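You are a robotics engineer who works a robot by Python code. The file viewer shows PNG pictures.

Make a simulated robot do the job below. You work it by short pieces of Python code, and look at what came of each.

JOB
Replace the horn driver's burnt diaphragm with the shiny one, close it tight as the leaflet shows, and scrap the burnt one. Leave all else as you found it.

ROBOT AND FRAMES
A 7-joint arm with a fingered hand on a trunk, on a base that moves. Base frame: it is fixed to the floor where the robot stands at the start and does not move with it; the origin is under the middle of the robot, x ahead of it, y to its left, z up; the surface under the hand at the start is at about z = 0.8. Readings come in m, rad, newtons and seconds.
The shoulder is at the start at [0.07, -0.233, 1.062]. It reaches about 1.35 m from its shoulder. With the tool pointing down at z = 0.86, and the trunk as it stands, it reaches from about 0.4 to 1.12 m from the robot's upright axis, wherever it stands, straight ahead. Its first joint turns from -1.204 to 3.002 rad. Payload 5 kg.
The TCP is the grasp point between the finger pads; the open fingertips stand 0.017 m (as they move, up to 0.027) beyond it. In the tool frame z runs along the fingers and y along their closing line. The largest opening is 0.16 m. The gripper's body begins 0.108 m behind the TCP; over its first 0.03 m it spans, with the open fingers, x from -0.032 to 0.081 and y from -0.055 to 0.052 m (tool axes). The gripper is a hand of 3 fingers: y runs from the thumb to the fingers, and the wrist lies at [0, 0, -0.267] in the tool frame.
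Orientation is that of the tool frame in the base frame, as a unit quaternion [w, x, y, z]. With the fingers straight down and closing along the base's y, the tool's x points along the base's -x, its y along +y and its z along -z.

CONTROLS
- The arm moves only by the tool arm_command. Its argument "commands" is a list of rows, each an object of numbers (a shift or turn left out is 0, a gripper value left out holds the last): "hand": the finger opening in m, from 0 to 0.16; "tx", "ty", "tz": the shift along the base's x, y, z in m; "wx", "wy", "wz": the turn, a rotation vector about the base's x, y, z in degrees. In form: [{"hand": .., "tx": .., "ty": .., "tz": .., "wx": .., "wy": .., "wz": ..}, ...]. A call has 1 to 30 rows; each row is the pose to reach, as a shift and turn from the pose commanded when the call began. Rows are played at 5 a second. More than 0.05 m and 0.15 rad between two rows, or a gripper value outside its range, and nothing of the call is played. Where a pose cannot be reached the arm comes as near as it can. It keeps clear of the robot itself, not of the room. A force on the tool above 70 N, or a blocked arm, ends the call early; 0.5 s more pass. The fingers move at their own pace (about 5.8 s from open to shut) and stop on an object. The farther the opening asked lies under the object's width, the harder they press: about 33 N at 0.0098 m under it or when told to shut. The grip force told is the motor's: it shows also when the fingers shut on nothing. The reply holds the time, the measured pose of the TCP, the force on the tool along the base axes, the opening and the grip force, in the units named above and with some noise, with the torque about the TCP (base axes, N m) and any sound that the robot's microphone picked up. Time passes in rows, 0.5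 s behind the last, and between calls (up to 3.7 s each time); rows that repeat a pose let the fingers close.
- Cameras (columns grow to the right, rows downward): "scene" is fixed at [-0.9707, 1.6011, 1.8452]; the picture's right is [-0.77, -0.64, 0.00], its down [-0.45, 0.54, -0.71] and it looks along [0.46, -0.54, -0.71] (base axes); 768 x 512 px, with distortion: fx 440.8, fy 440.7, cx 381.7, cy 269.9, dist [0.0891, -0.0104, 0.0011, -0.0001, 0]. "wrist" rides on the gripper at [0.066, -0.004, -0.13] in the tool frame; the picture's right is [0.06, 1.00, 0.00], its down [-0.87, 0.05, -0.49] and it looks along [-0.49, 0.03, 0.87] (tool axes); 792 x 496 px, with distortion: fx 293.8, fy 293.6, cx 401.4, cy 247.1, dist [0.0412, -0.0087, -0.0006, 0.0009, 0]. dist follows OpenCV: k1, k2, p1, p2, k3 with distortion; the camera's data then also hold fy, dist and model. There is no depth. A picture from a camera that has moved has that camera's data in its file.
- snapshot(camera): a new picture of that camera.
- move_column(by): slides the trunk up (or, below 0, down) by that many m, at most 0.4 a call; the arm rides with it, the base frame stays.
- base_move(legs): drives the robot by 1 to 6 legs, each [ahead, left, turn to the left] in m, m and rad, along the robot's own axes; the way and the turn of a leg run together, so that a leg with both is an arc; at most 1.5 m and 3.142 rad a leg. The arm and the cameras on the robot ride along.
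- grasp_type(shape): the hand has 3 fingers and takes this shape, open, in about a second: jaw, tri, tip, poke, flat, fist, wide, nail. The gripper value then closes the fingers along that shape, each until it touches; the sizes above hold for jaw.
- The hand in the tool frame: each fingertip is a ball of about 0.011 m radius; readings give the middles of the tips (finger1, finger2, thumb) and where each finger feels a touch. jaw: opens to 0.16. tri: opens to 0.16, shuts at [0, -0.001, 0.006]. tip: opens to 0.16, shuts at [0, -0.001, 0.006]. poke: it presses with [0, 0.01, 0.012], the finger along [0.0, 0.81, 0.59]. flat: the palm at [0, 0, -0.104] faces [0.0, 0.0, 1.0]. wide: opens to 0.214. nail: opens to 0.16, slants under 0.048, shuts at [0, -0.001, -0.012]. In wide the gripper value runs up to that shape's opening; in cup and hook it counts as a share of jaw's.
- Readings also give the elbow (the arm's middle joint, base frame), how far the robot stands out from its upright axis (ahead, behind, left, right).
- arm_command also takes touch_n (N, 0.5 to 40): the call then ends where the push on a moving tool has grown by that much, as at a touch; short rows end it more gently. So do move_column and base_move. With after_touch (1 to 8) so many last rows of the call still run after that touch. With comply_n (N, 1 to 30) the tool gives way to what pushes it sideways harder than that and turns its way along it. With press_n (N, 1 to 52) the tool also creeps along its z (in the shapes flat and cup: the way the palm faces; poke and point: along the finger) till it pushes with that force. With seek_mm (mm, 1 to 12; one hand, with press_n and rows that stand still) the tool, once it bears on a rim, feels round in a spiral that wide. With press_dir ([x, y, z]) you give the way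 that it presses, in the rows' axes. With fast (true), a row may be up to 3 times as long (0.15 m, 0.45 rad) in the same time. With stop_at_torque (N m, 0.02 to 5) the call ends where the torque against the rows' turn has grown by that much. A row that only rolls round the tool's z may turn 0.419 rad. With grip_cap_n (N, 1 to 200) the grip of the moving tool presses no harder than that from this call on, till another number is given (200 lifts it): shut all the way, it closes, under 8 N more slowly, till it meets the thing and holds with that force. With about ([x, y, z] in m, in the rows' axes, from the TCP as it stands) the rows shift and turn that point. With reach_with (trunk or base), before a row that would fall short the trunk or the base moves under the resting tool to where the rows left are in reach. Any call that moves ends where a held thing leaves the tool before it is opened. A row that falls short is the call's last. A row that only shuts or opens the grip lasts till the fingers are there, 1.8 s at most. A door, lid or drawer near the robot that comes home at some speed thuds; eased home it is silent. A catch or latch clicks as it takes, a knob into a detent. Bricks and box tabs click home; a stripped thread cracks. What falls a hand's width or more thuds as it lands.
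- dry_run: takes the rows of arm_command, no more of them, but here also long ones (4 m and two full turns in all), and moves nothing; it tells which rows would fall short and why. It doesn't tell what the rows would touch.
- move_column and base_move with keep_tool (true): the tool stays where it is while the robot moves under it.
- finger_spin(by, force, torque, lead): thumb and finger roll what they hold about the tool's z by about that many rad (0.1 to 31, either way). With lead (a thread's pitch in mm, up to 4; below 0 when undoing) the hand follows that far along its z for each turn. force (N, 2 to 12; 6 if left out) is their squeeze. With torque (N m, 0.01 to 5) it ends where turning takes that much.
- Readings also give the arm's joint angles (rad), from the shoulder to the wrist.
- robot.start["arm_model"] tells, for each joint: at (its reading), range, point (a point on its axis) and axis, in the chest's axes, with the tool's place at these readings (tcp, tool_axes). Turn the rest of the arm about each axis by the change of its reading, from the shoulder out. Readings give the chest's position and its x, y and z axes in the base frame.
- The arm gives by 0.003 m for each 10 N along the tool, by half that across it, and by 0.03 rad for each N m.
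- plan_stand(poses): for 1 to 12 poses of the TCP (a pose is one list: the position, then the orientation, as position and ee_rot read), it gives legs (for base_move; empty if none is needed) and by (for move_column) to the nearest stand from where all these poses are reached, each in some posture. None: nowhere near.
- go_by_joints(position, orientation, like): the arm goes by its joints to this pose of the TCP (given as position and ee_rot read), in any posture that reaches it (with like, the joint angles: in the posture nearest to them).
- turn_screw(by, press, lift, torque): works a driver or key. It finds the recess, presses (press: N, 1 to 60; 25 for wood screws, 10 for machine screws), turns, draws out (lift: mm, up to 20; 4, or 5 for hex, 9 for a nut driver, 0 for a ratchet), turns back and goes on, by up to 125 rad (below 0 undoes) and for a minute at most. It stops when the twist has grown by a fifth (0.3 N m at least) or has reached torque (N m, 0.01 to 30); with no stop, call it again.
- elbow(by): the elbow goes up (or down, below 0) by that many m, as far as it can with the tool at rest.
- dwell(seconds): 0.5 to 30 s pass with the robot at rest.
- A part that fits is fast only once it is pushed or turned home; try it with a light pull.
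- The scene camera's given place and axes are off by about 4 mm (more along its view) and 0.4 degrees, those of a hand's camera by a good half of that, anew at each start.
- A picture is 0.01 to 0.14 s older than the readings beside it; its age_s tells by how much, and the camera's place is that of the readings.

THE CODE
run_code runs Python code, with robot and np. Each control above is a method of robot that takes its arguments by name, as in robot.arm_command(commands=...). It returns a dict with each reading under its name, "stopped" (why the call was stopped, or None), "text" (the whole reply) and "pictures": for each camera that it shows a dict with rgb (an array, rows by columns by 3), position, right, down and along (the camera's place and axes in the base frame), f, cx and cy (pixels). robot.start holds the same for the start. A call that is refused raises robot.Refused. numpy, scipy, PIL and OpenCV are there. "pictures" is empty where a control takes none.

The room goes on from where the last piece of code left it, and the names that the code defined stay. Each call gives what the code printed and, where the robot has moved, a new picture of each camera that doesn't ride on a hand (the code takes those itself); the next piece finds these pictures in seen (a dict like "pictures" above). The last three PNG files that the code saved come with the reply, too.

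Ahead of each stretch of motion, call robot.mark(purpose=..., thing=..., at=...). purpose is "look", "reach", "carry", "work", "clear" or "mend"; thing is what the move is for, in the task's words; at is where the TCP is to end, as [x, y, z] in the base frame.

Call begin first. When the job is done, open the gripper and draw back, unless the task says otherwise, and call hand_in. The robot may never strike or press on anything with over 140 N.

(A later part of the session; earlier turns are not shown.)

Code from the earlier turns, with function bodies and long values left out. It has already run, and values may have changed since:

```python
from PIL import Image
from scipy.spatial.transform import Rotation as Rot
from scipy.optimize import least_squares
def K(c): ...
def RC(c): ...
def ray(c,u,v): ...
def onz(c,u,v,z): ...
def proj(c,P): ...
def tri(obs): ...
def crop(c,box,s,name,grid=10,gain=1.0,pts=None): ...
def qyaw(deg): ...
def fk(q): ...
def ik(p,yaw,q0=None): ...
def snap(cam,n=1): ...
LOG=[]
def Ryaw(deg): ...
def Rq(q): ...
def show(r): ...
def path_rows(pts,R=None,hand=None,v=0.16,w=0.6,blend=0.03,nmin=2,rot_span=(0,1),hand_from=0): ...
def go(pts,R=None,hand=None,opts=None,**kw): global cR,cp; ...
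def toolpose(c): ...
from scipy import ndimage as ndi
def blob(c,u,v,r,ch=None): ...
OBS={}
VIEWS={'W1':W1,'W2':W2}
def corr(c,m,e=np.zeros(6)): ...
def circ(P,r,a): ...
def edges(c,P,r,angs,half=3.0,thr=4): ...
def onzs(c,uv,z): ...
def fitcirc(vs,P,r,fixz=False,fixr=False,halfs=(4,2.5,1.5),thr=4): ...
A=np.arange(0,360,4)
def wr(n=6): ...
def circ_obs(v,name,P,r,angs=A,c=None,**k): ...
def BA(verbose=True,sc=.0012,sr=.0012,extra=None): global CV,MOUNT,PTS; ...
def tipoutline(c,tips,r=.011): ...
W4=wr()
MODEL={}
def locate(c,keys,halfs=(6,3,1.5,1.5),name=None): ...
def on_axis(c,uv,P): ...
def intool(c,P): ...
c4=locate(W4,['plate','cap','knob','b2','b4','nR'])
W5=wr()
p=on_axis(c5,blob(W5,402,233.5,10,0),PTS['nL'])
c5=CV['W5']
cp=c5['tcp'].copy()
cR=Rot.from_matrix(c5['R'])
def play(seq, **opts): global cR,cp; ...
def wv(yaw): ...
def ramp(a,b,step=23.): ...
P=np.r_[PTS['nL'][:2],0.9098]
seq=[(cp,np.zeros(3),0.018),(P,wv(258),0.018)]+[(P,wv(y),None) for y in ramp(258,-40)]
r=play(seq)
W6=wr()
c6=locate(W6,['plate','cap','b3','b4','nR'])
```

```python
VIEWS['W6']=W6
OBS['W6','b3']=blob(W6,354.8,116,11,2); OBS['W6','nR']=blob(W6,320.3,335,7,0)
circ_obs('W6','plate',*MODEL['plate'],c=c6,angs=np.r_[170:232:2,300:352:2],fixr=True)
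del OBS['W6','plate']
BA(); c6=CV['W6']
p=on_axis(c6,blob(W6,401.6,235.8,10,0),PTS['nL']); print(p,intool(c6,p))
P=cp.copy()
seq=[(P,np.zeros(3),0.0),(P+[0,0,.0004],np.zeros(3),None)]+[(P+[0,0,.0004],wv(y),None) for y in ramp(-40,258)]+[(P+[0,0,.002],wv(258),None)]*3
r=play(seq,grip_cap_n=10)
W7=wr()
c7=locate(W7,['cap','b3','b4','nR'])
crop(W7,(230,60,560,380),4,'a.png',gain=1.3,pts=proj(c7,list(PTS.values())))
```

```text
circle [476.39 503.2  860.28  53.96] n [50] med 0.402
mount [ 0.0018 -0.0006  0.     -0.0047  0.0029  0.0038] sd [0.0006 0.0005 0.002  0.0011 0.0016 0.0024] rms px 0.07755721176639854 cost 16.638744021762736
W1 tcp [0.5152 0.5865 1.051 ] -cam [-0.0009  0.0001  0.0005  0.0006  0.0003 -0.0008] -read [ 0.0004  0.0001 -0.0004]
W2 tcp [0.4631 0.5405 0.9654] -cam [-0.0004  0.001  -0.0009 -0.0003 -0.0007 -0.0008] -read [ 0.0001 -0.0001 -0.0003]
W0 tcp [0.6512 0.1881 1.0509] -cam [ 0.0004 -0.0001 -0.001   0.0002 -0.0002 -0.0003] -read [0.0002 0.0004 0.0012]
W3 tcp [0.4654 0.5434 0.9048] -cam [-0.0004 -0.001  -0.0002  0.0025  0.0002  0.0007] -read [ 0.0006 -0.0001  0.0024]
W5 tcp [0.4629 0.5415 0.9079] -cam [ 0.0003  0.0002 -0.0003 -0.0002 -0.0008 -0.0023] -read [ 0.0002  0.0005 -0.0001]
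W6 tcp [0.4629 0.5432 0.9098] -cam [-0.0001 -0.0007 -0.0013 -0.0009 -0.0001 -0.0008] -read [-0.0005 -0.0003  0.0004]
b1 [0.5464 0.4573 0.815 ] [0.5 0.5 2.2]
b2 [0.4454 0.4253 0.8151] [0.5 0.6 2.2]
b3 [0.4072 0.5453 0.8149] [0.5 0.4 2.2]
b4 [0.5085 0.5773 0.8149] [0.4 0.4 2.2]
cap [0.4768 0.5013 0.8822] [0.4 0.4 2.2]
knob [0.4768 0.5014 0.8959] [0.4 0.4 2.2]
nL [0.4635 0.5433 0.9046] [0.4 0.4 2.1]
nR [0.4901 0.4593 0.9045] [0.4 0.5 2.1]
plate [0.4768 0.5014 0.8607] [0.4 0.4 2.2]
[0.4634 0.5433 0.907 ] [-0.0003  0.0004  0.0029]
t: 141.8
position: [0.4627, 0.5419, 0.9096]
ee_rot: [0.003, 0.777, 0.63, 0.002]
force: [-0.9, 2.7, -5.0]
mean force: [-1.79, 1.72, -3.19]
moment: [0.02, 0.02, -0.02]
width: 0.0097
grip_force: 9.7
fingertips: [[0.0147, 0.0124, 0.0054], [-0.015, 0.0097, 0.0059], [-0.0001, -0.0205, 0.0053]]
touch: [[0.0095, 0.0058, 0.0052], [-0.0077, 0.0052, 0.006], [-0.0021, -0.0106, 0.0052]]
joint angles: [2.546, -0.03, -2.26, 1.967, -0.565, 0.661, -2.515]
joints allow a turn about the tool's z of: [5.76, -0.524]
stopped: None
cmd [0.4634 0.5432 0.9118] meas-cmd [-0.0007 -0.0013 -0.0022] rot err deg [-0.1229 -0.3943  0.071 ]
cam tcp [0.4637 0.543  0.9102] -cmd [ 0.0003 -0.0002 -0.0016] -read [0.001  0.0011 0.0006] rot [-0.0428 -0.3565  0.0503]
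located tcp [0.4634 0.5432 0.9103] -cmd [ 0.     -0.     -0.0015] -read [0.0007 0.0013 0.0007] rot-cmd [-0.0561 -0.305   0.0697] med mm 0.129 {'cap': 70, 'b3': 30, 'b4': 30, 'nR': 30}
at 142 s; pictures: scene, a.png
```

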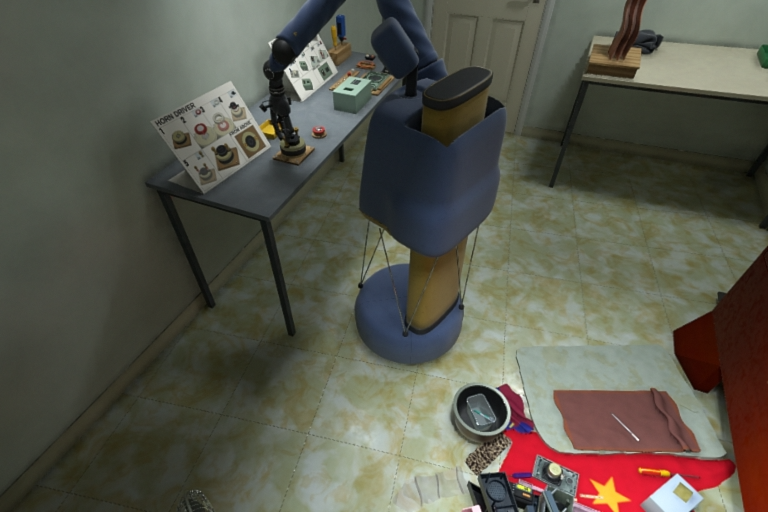

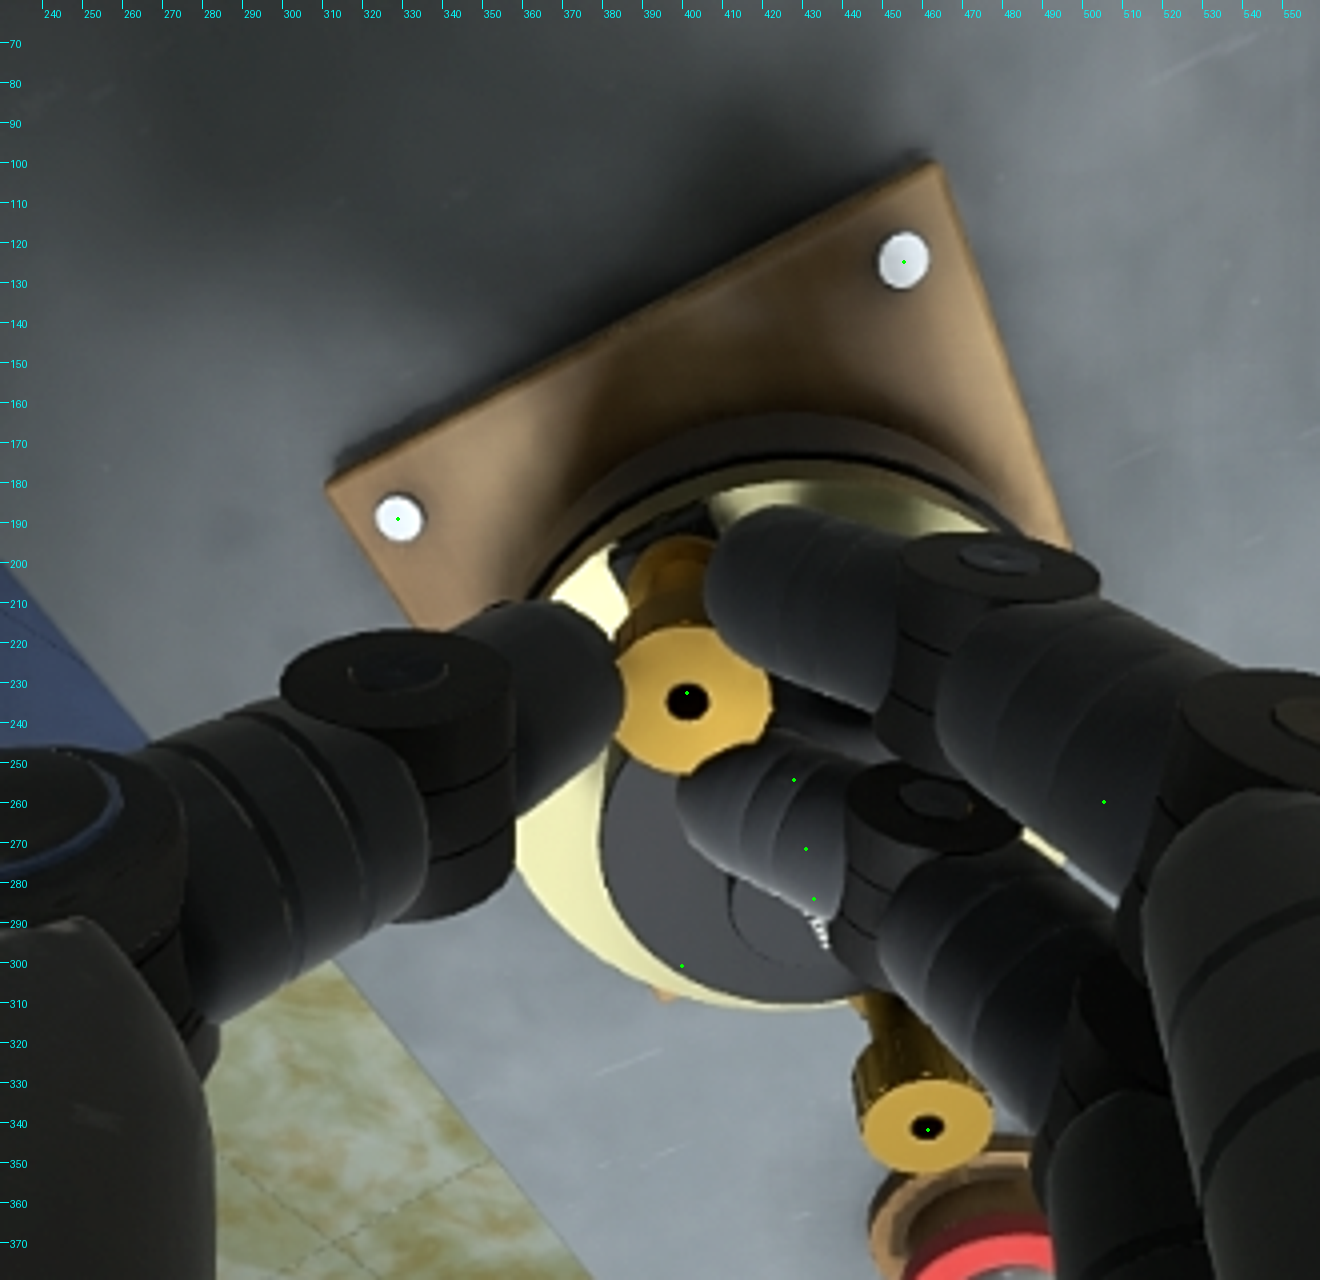

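```python
def pnp(c,keys,verbose=True):
    rd=c['read']; p,R=toolpose(c)
    e0=np.r_[(np.array(rd['position'])-p)/2,(Rq(rd['ee_rot'])*R.inv()).as_rotvec()/2]; se=np.array([.001]*3+[.0013]*3)
    cc=corr(c,MOUNT,e0); uv=[]
    for k in keys:
        q=proj(cc,PTS[k])[0]; rad=np.linalg.norm(proj(cc,circ(PTS[k],MODEL[k][1],A))-q,axis=1).max()
        for _ in range(2): q=blob(c,*q,int(rad+5),2 if k[0]=='b' else 0)
        uv.append(q)
    s=least_squares(lambda x:np.r_[x,((proj(corr(c,MOUNT,e0+x*se),[PTS[k] for k in keys])-uv)/.2).ravel()],np.zeros(6))
    cc=corr(c,MOUNT,e0+s.x*se); cc['uv']=dict(zip(keys,uv))
    if verbose: print('pnp tcp',cc['tcp'],'-cmd',cc['tcp']-c['cp'],'rot-cmd',np.degrees((Rot.from_matrix(cc['R'])*c['cR'].inv()).as_rotvec()),'px',(.2*np.sqrt(np.mean(s.fun[6:]**2))).round(2))
    return cc
def nuthole(c):
    g=ndi.gaussian_filter(c['rgb'][:,:,0].astype(float),2.5)-ndi.gaussian_filter(c['rgb'][:,:,0].astype(float),8); g=g[222:252,391:413]; v,u=np.unravel_index(g.argmin(),g.shape)
    return blob(c,u+391,v+222,10,0)
def nutz(cc,k):
    uv=nuthole(cc); p=on_axis(cc,uv,PTS[k]); print('nut',np.round(uv,1),p,'rise mm',round((p[2]-PTS[k][2])*1000,2),'in tool',intool(cc,p)); return p
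nutz(pnp(W7,['b3','b4','nR']),'nL')
def show(r):
    LOG.append(r)
    print(' | '.join(l for l in r['text'].split('\n') if not l.startswith(('elbow','trunk travel','robot x','stands out','chest','shape','ee_rot','joints allow'))),'| stopped:',r['stopped'])
Z3=np.zeros(3)
def stroke_out(k,z,y0=-40,y1=258,pull=.0025):
    P=np.r_[PTS[k][:2],z]
    play([(P,Z3,None),(P,Z3,0.024)]+[(P,wv(y),None) for y in ramp(y1,y0)])
    return play([(P,Z3,0.0),(P+[0,0,.0004],Z3,None)]+[(P+[0,0,.0004],wv(y),None) for y in ramp(y0,y1)]+[(P+[0,0,pull],wv(y1),None)]*3,grip_cap_n=10)
r=stroke_out('nL',.9098)
W8=wr(); c8=pnp(W8,['b3','b4','nR']); nutz(c8,'nL')
crop(W8,(300,140,520,300),5,'a.png',gain=1.5)
```

```text
pnp tcp [0.4633 0.5432 0.9106] -cmd [-0.0001 -0.0001 -0.0012] rot-cmd [-0.0822 -0.3366  0.0623] px 0.12
nut [401.4 234.9] [0.4635 0.5433 0.9075] rise mm 2.98 in tool [0.0002 0.0001 0.003 ]
t: 146.3 | position: [0.4629, 0.5433, 0.9099] | force: [0.5, -1.0, 0.3] | moment: [-0.01, -0.01, 0.01] | width: 0.025 | grip_force: 0.1 | fingertips: [[0.0148, 0.0227, 0.0058], [-0.0154, 0.0223, 0.0061], [-0.0005, -0.0244, 0.0046]] | joint angles: [2.161, 0.145, -1.801, 1.922, -1.227, 0.492, 2.496] | stopped: None
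cmd [0.4635 0.5433 0.9098] meas-cmd [-0.0006 -0.      0.0001] rot err deg [ 0.2154 -0.0784 -0.2403]
t: 151.5 | position: [0.463, 0.5418, 0.9121] | force: [0.8, 0.0, -0.5] | mean force: [-0.15, 0.26, -0.51] | moment: [0.0, 0.0, 0.03] | width: 0.0093 | grip_force: 9.9 | fingertips: [[0.0146, 0.0096, 0.0067], [-0.0149, 0.0101, 0.0058], [0.0, -0.0205, 0.0037]] | touch: [[0.0077, 0.0051, 0.0062], [-0.0075, 0.0053, 0.0057], [0.0012, -0.01, 0.0054]] | joint angles: [2.571, -0.051, -2.293, 1.965, -0.51, 0.674, -2.496] | stopped: None
cmd [0.4635 0.5433 0.9123] meas-cmd [-0.0005 -0.0015 -0.0002] rot err deg [-0.089  -0.0721  0.071 ]
cam tcp [0.4637 0.5432 0.9128] -cmd [ 0.0002 -0.0002  0.0005] -read [0.0007 0.0014 0.0007] rot [-0.0103 -0.0857  0.0021]
pnp tcp [0.4637 0.5432 0.9124] -cmd [ 0.0002 -0.0002  0.0001] rot-cmd [-0.0412 -0.0951 -0.029 ] px 0.12
nut [400.3 235.3] [0.4633 0.5434 0.9095] rise mm 5.0 in tool [ 0.0001 -0.0004  0.0028]
at 152 s; pictures: scene, a.png
```

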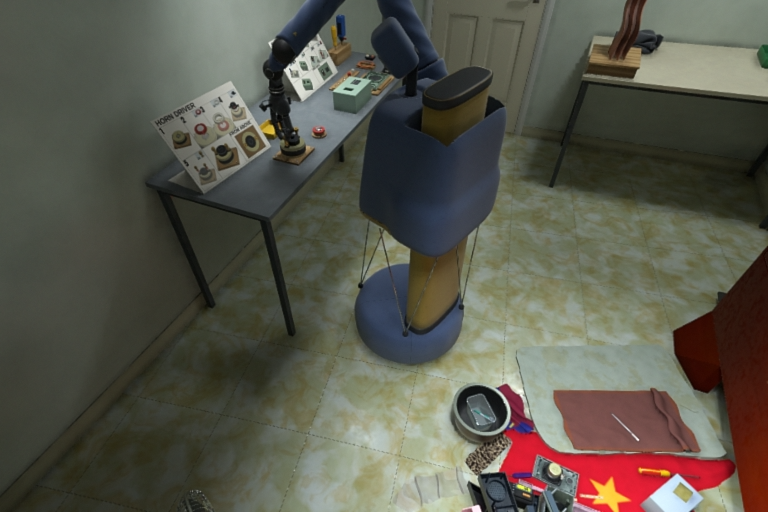

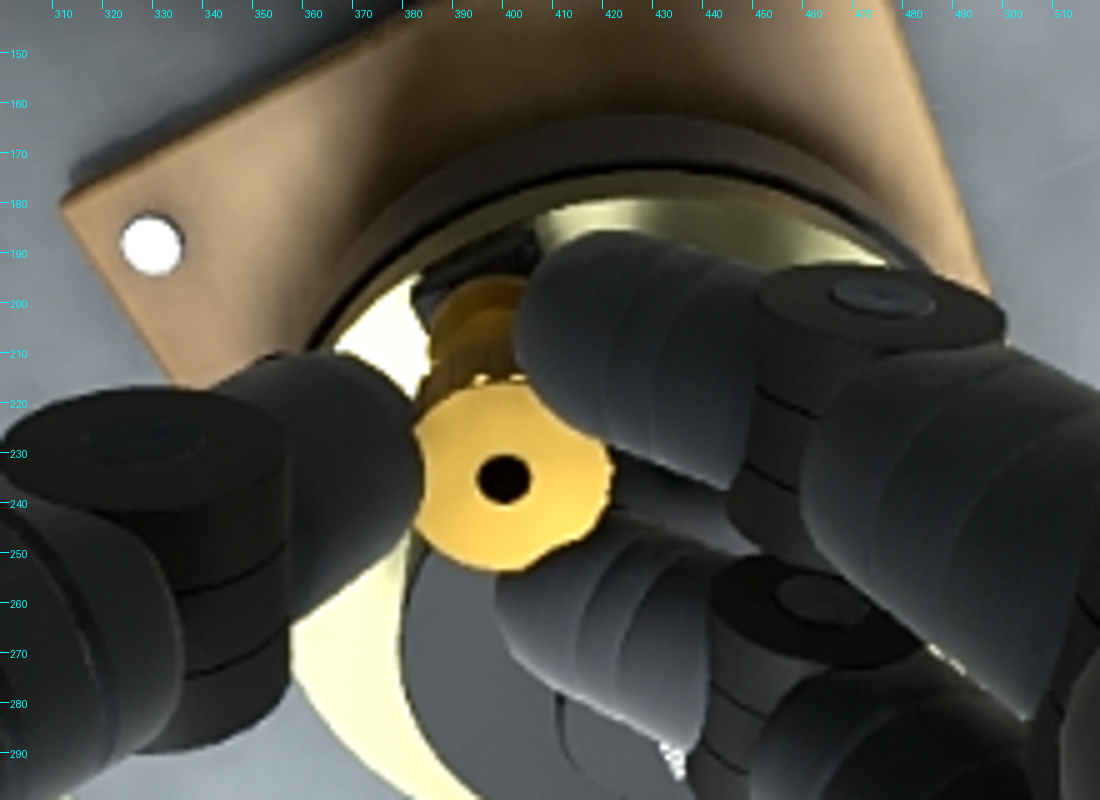

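```python
PARK_L=np.array([0.435,0.635])
robot.mark(purpose='carry',thing='left brass thumb nut to the table',at=[0.435,0.635,0.841])
r=go([cp+[0,0,.02]],v=.04,opts=dict(touch_n=5))
W9=wr(); c9=pnp(W9,['b3','b4','nR']); nutz(c9,'nL')
crop(W9,(320,140,500,290),7,'a.png',gain=1.8)
```

```text
t: 152.8 | position: [0.4613, 0.5431, 0.9331] | force: [-0.1, -0.3, -0.3] | moment: [-0.03, -0.03, -0.02] | width: 0.0089 | grip_force: 10.1 | fingertips: [[0.0146, 0.0096, 0.0067], [-0.0149, 0.0101, 0.0058], [-0.0004, -0.019, 0.004]] | touch: [[0.0081, 0.0049, 0.006], [-0.0081, 0.0046, 0.006], [0.0007, -0.0094, 0.0049]] | joint angles: [2.594, -0.04, -2.283, 1.957, -0.518, 0.709, -2.501] | stopped: None
cmd [0.4635 0.5433 0.9323] meas-cmd [-0.0022 -0.0002  0.0008] rot err deg [-0.0169 -0.1612 -0.018 ]
cam tcp [0.4635 0.544  0.934 ] -cmd [0.     0.0006 0.0017] -read [0.0022 0.0009 0.0009] rot [-0.0309 -0.0423 -0.1553]
pnp tcp [0.4634 0.5435 0.9326] -cmd [-0.      0.0002  0.0003] rot-cmd [-0.0223 -0.125  -0.1264] px 0.07
nut [401.  235.3] [0.4634 0.5434 0.9292] rise mm 24.67 in tool [-0.0002 -0.      0.0033]
at 153 s; pictures: scene, a.png
```

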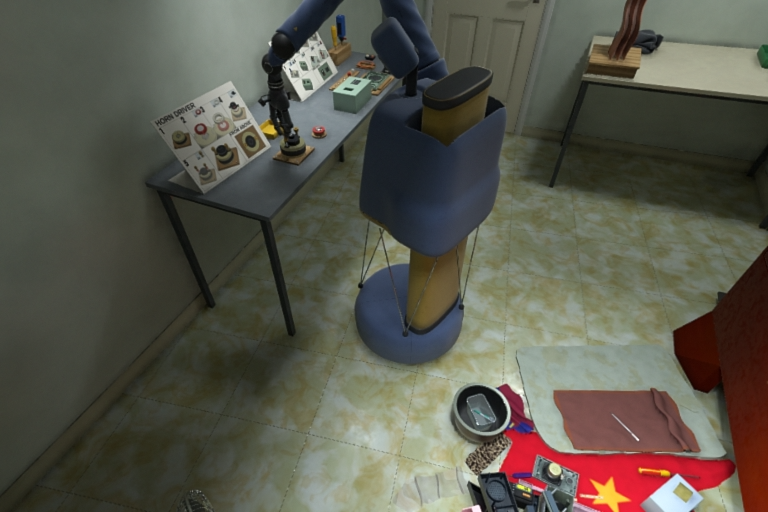

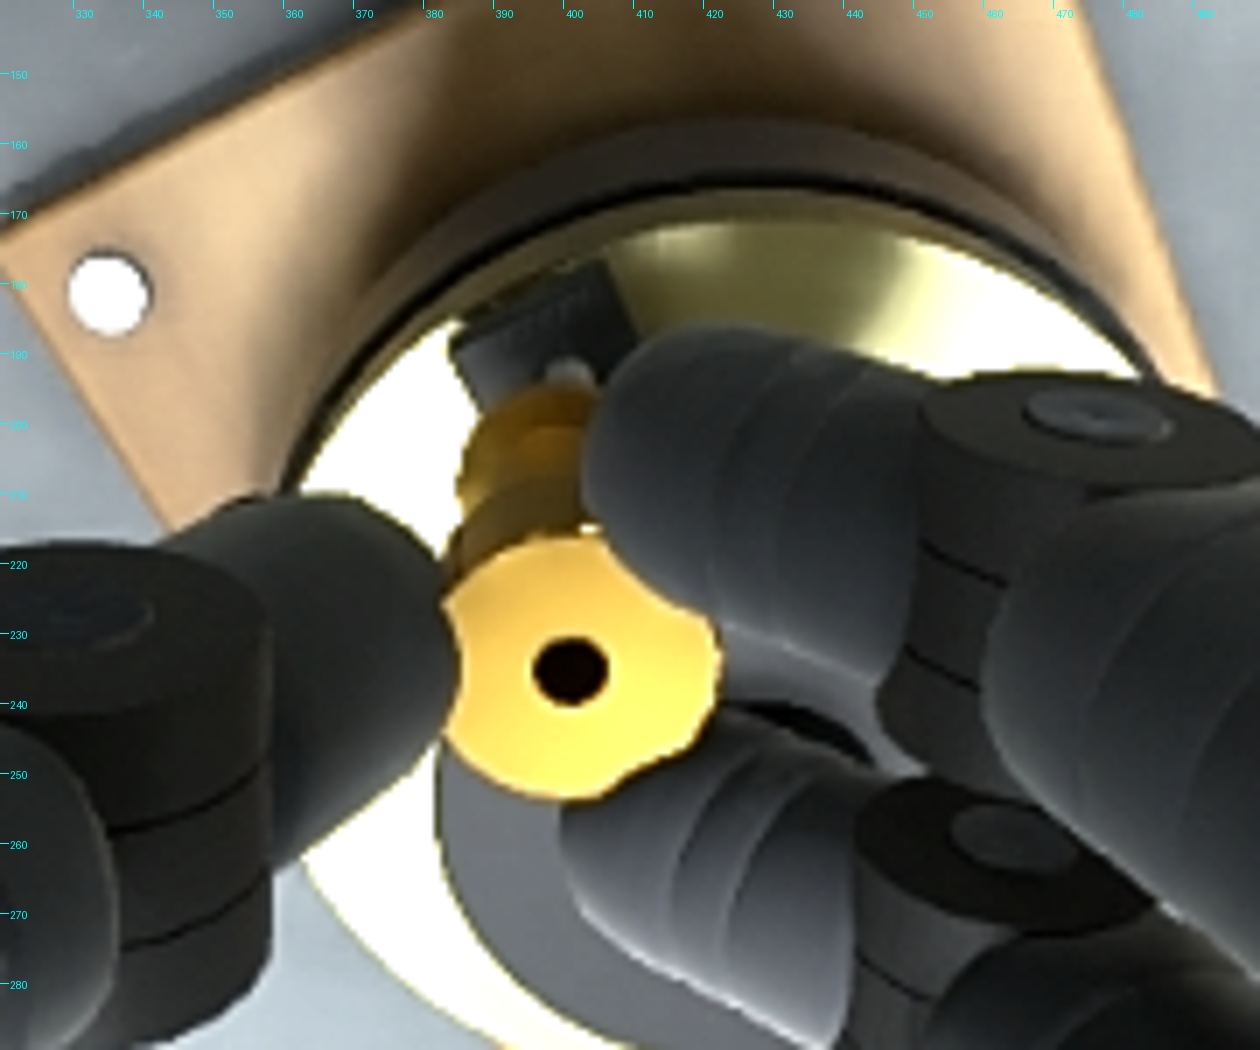

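```python
r=go([[*PARK_L,0.935],[*PARK_L,0.856]],Ryaw(180),v=.12,w=.7)
r=go([[*PARK_L,0.834]],v=.012,opts=dict(touch_n=2.5))
W10=wr()
print(nuthole(W10))
crop(W10,(300,130,520,300),6,'a.png',gain=1.5)
```

```text
t: 156.3 | position: [0.4344, 0.6347, 0.8562] | force: [-0.2, 0.4, -0.8] | moment: [0.0, 0.0, 0.02] | width: 0.0089 | grip_force: 10.1 | fingertips: [[0.0146, 0.0096, 0.0067], [-0.0149, 0.0101, 0.0058], [-0.0004, -0.019, 0.004]] | touch: [[0.0083, 0.0054, 0.006], [-0.0076, 0.005, 0.0056], [0.0011, -0.0097, 0.0048]] | joint angles: [2.342, -0.11, -2.061, 1.876, -0.791, 0.574, -1.129] | stopped: None
cmd [0.435 0.635 0.856] meas-cmd [-0.0006 -0.0003  0.0002] rot err deg [-0.3438  0.3438  0.2292]
t: 159.2 | position: [0.4334, 0.6333, 0.8398] | force: [0.6, 0.9, 1.1] | moment: [0.0, 0.01, 0.0] | width: 0.0089 | grip_force: 10.3 | fingertips: [[0.0146, 0.0096, 0.0067], [-0.0149, 0.0101, 0.0058], [-0.0004, -0.019, 0.004]] | touch: [[0.0079, 0.0055, 0.0065], [-0.0081, 0.0049, 0.0058], [0.0011, -0.0098, 0.0045]] | joint angles: [2.323, -0.117, -2.07, 1.88, -0.787, 0.55, -1.129] | stopped in row 12: the force on the tool changed by as much as was asked; the commanded pose now lies on the row's line, as far along as the tool got | stopped: stopped in row 12: the force on the tool changed by as much as was asked; the commanded pose now lies on the row's line, as far along as the tool got
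cmd [0.435 0.635 0.834] meas-cmd [-0.0016 -0.0017  0.0058] rot err deg [-0.3438  0.3438  0.3438]
cam tcp [0.4368 0.636  0.8403] -cmd [0.0018 0.001  0.0063] -read [0.0034 0.0027 0.0005] rot [-0.2255  0.2683  0.397 ]
(400.9445373467113, 235.55908584169453)
at 159 s; pictures: scene, a.png
```

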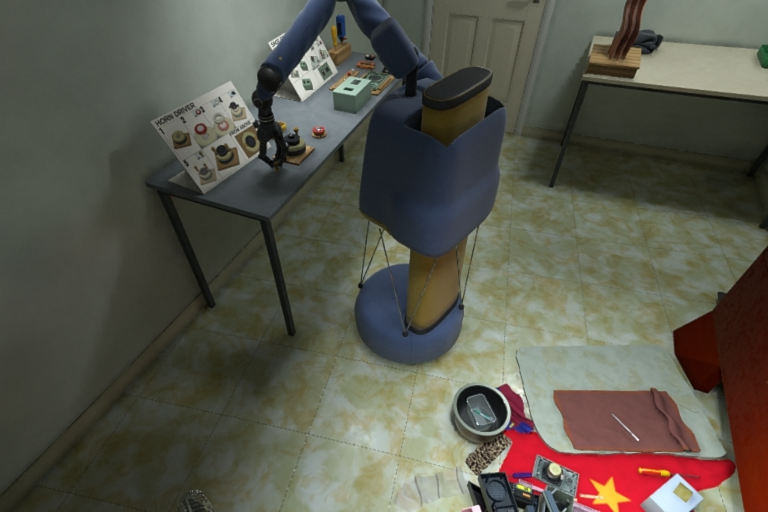

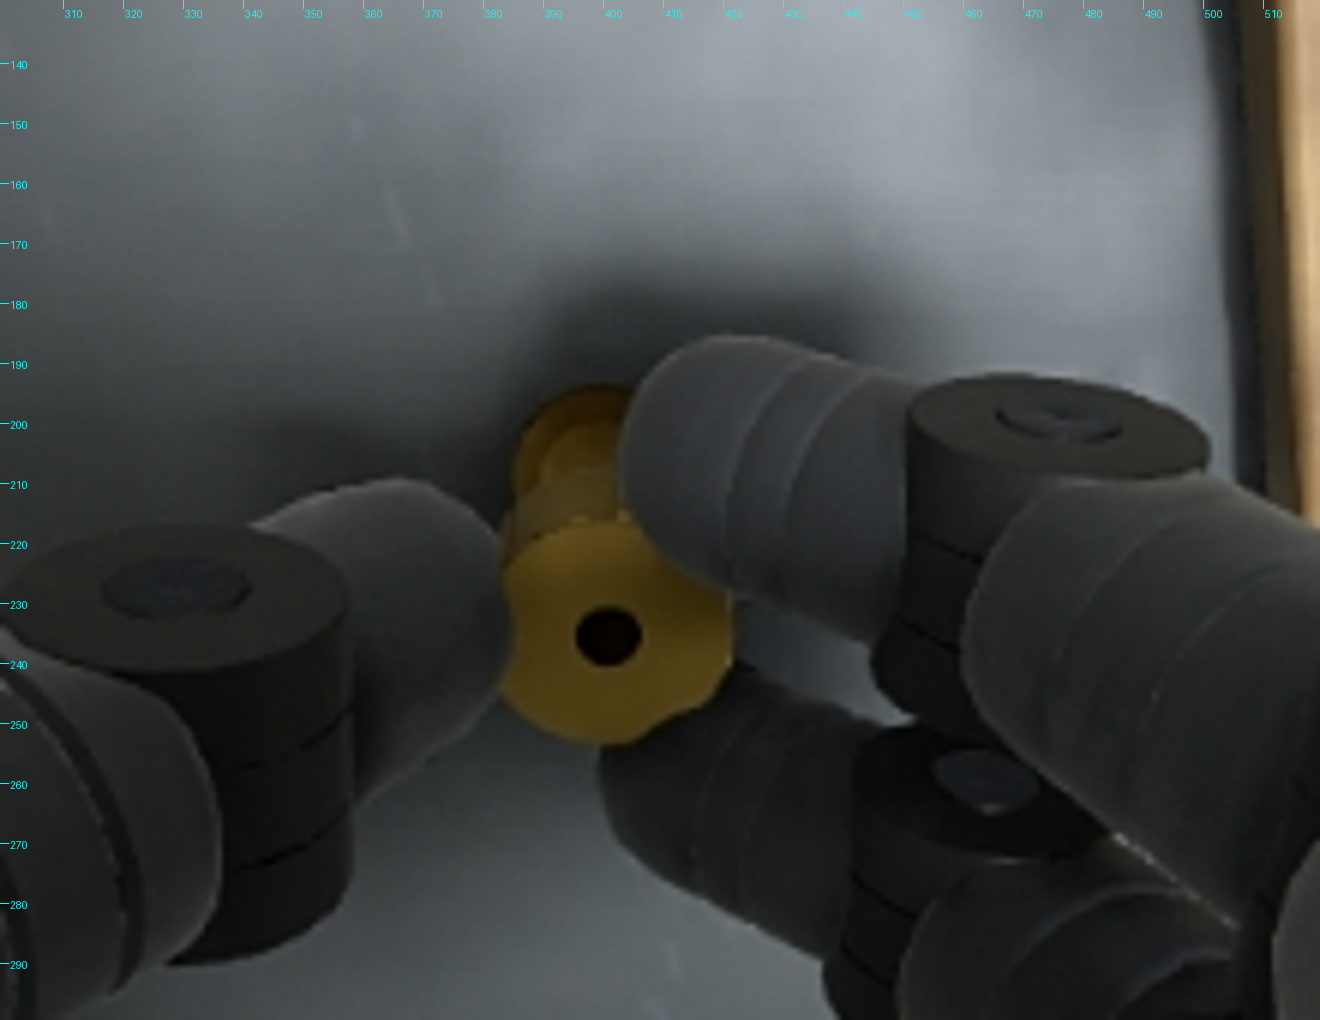

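```python
cp[2]=0.8398; cyaw=180.
def goy(pts,yaw=None,hand=None,v=.12,blend=.03,pre=None,span=(0,1),hand_from=0,post=(),nmin=2,**opts):
    # flowing path through pts with the tool upright, turning to yaw on the way
    global cyaw
    if yaw is None: yaw=cyaw
    P=[cp]+[np.array(p,float) for p in pts]; D=[P[0]]
    for i in range(1,len(P)-1):
        a,b,c=P[i-1],P[i],P[i+1]; la=np.linalg.norm(b-a); lc=np.linalg.norm(c-b)
        s=b+(a-b)/la*min(blend,la/2); e=b+(c-b)/lc*min(blend,lc/2)
        for t in np.linspace(0,1,12): D.append((1-t)**2*s+2*t*(1-t)*b+t*t*e)
    D.append(P[-1]); D=np.array(D); L=np.r_[0,np.cumsum(np.linalg.norm(np.diff(D,axis=0),axis=1)+1e-9)]
    pre=[] if pre is None else [(cp.copy(),Z3,h) for h in np.atleast_1d(pre).tolist()]
    n=int(min(30-len(pre)-len(post),max(nmin,np.ceil(L[-1]/v*5*np.pi/2),np.ceil((abs(yaw-cyaw)/7.5+1)/(span[1]-span[0])))))
    i0,i1=int(round(span[0]*n)),int(round(span[1]*n)); w=np.zeros(n); w[i0:i1]=1; w[i0]=w[i1-1]=.5; Y=cyaw+(yaw-cyaw)*np.cumsum(w)/w.sum()
    seq=pre
    for i in range(1,n+1):
        s=(1-np.cos(np.pi*i/n))/2
        seq.append((np.array([np.interp(s*L[-1],L,D[:,k]) for k in range(3)]),wv(Y[i-1]),hand if s>=hand_from else None))
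    seq+=[(seq[-1][0],seq[-1][1],h) for h in post]
    r=play(seq,**opts); cyaw=yaw; return r
robot.mark(purpose='clear',thing='left brass thumb nut',at=[*PARK_L,0.87])
r=goy([[*PARK_L,0.872]],yaw=165,pre=[0.028,0.028],span=(.4,1),v=.06)
W11=wr()
robot.mark(purpose='reach',thing='right brass thumb nut',at=[0.490,0.459,0.9065])
r=goy([[*PARK_L,0.945],[*PTS['nR'][:2],0.945],[*PTS['nR'][:2],0.922]],yaw=-40)
W12=wr(); c12=pnp(W12,['b2','b3'])
crop(W11,(300,100,520,270),5,'a.png',gain=1.5)
crop(W12,(280,60,620,360),4,'b.png',gain=1.2,pts=proj(c12,list(PTS.values())))
```

```text
t: 161.9 | position: [0.4348, 0.6346, 0.8727] | force: [0.7, -0.4, 0.4] | moment: [-0.03, 0.02, 0.0] | width: 0.029 | grip_force: 0.0 | fingertips: [[0.0149, 0.0241, 0.0058], [-0.0155, 0.0246, 0.0065], [-0.0002, -0.0257, 0.005]] | joint angles: [2.328, -0.084, -2.012, 1.871, -0.857, 0.579, -0.887] | stopped: None
cmd [0.435 0.635 0.872] meas-cmd [-0.0002 -0.0004  0.0007] rot err deg [ 0.0449  0.341  -0.0605]
cam tcp [0.4353 0.6347 0.8738] -cmd [ 0.0003 -0.0003  0.0018] -read [0.0005 0.0001 0.0011] rot [ 0.1111  0.176  -0.153 ]
t: 168.1 | position: [0.4893, 0.458, 0.9223] | force: [0.6, 0.5, -0.6] | moment: [0.02, 0.02, 0.05] | width: 0.0286 | grip_force: 0.0 | fingertips: [[0.0149, 0.0241, 0.0058], [-0.0155, 0.0246, 0.0065], [-0.0002, -0.0257, 0.005]] | joint angles: [2.21, 0.276, -1.871, 1.967, -1.223, 0.515, 2.388] | stopped: None
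cmd [0.4901 0.4593 0.922 ] meas-cmd [-0.0008 -0.0013  0.0003] rot err deg [ 0.1077 -0.0392 -0.2403]
cam tcp [0.4921 0.4596 0.9235] -cmd [0.002  0.0003 0.0015] -read [0.0028 0.0016 0.0012] rot [ 0.1804 -0.0571 -0.194 ]
Traceback (most recent call last):
  File "code22", line 27, in <module>
    W12=wr(); c12=pnp(W12,['b2','b3'])
                  ~~~^^^^^^^^^^^^^^^^^
  File "code19", line 8, in pnp
    for _ in range(2): q=blob(c,*q,int(rad+5),2 if k[0]=='b' else 0)
                         ~~~~^^^^^^^^^^^^^^^^^^^^^^^^^^^^^^^^^^^^^^^
  File "code9", line 7, in blob
    p=cv2.resize(p,None,fx=s,fy=s,interpolation=cv2.INTER_CUBIC); n=p.shape[0]
cv2.error: OpenCV(4.12.0) /io/opencv/modules/imgproc/src/resize.cpp:4208: error: (-215:Assertion failed) !ssize.empty() in function 'resize'
at 168 s; pictures: scene
```

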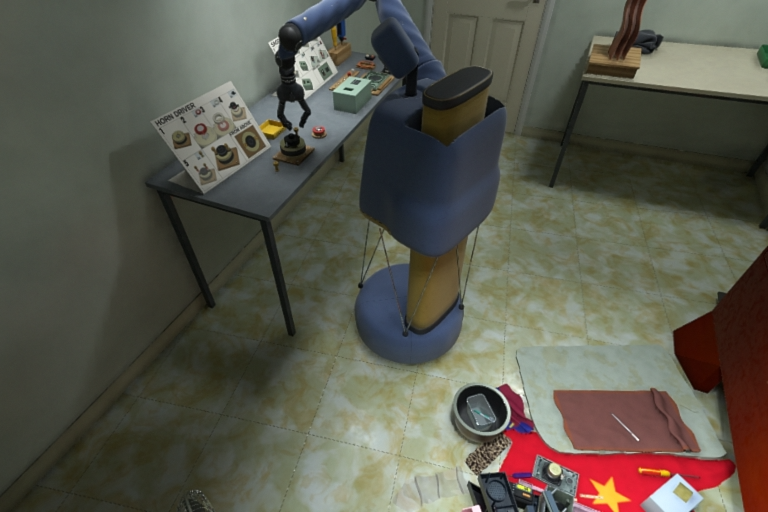

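```python
def est(c):
    rd=c['read']; p,R=toolpose(c)
    return corr(c,MOUNT,np.r_[(np.array(rd['position'])-p)/2,(Rq(rd['ee_rot'])*R.inv()).as_rotvec()/2])
c12=est(W12); print({k:proj(c12,p)[0].round(0) for k,p in PTS.items()})
crop(W11,(300,100,520,270),5,'a.png',gain=1.5)
crop(W12,(200,0,620,330),4,'b.png',gain=1.2,pts=proj(c12,list(PTS.values())))
```

```text
{'b1': array([436., 227.]), 'b2': array([331., 157.]), 'b3': array([432., -19.]), 'b4': array([548.,  97.]), 'cap': array([447., 146.]), 'knob': array([451., 150.]), 'nL': array([522.,  66.]), 'nR': array([401., 221.]), 'plate': array([442., 139.])}
at 168 s; pictures: a.png, b.png
```

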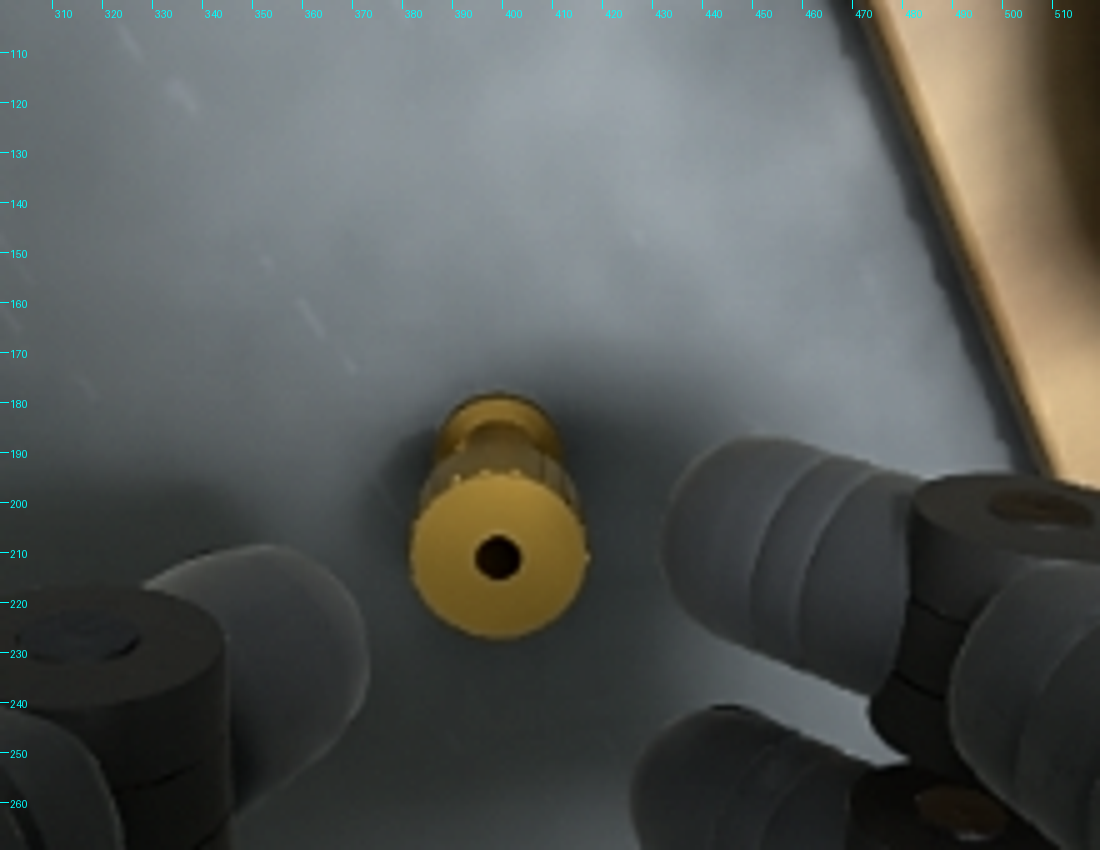

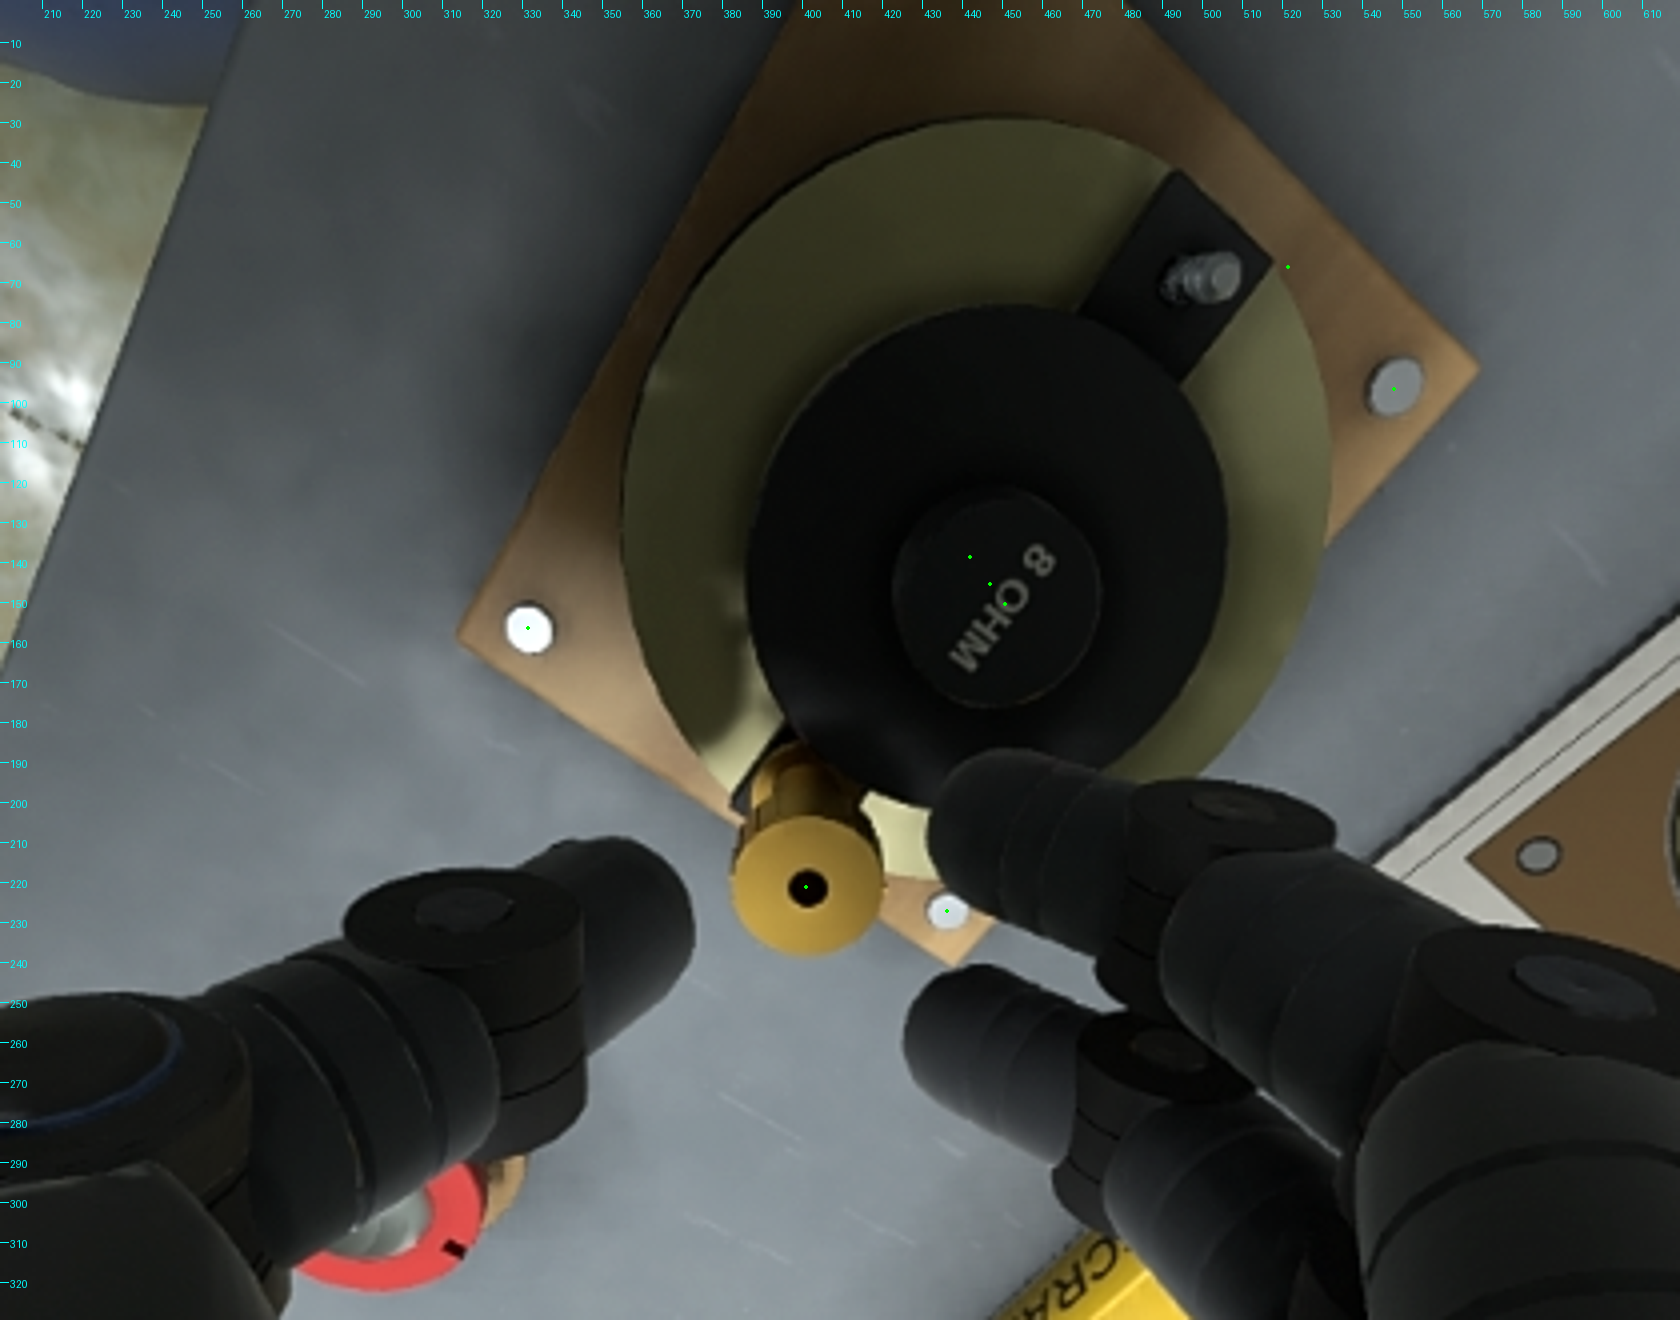

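```python
c12=pnp(W12,['b1','b2','b4','nR'])
P=np.r_[PTS['nR'][:2],0.907]
r=goy([P],hand=0.019,v=.05)
robot.mark(purpose='work',thing='unscrew right brass thumb nut',at=[0.490,0.459,0.912])
r=play([(P,Z3,0.0),(P,Z3,0.0),(P+[0,0,.0004],wv(-35),None)]+[(P+[0,0,.0004],wv(y),None) for y in ramp(-35,258)]+[(P+[0,0,.0004],wv(258),None)]*2,grip_cap_n=12); cyaw=258
W13=wr(); c13=est(W13); print({k:proj(c13,p)[0].round(0) for k,p in PTS.items()})
nutz(c13,'nR')
crop(W13,(200,0,620,330),4,'b.png',gain=1.2,pts=proj(c13,list(PTS.values())))
```

```text
pnp tcp [0.4906 0.4585 0.9223] -cmd [ 0.0005 -0.0008  0.0003] rot-cmd [ 0.1711 -0.0006 -0.2569] px 0.14
t: 169.1 | position: [0.4892, 0.4579, 0.9078] | force: [-0.6, -1.5, -1.0] | moment: [-0.03, 0.02, 0.02] | width: 0.0216 | grip_force: 7.1 | fingertips: [[0.0155, 0.0197, 0.0052], [-0.0148, 0.0196, 0.0047], [-0.0002, -0.021, 0.0038]] | touch: [-, -, [-0.0008, -0.0102, 0.004]] | joint angles: [2.189, 0.276, -1.876, 1.976, -1.216, 0.489, 2.393] | stopped: None
cmd [0.4901 0.4593 0.907 ] meas-cmd [-0.0009 -0.0014  0.0008] rot err deg [ 0.1077 -0.0392 -0.1327]
t: 173.7 | position: [0.4873, 0.4591, 0.9078] | force: [-6.7, -0.3, 3.1] | mean force: [-6.43, 0.41, 1.88] | moment: [-0.01, 0.04, 0.01] | width: 0.0118 | grip_force: 12.5 | fingertips: [[0.0154, 0.0135, 0.0048], [-0.0145, 0.0113, 0.0044], [-0.0001, -0.0179, 0.0048]] | touch: [[0.0102, 0.0073, 0.0056], [-0.0081, 0.0061, 0.0046], [-0.0013, -0.0083, 0.0045]] | joint angles: [2.539, 0.084, -2.334, 2.014, -0.611, 0.634, -2.646] | stopped: None
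cmd [0.4901 0.4593 0.9074] meas-cmd [-0.0028 -0.0002  0.0004] rot err deg [-0.089  -0.0721  0.071 ]
cam tcp [0.488  0.4603 0.9085] -cmd [-0.0022  0.001   0.0011] -read [0.0007 0.0012 0.0007] rot [-0.0242  0.003   0.0775]
{'b1': array([477., 174.]), 'b2': array([357., 229.]), 'b3': array([256.,  70.]), 'b4': array([406., -28.]), 'cap': array([368., 145.]), 'knob': array([365., 151.]), 'nL': array([303.,  44.]), 'nR': array([406., 235.]), 'plate': array([371., 138.])}
nut [404.4 234.7] [0.4893 0.4594 0.9043] rise mm -0.11 in tool [0.     0.0017 0.0038]
at 174 s; pictures: scene, b.png
```

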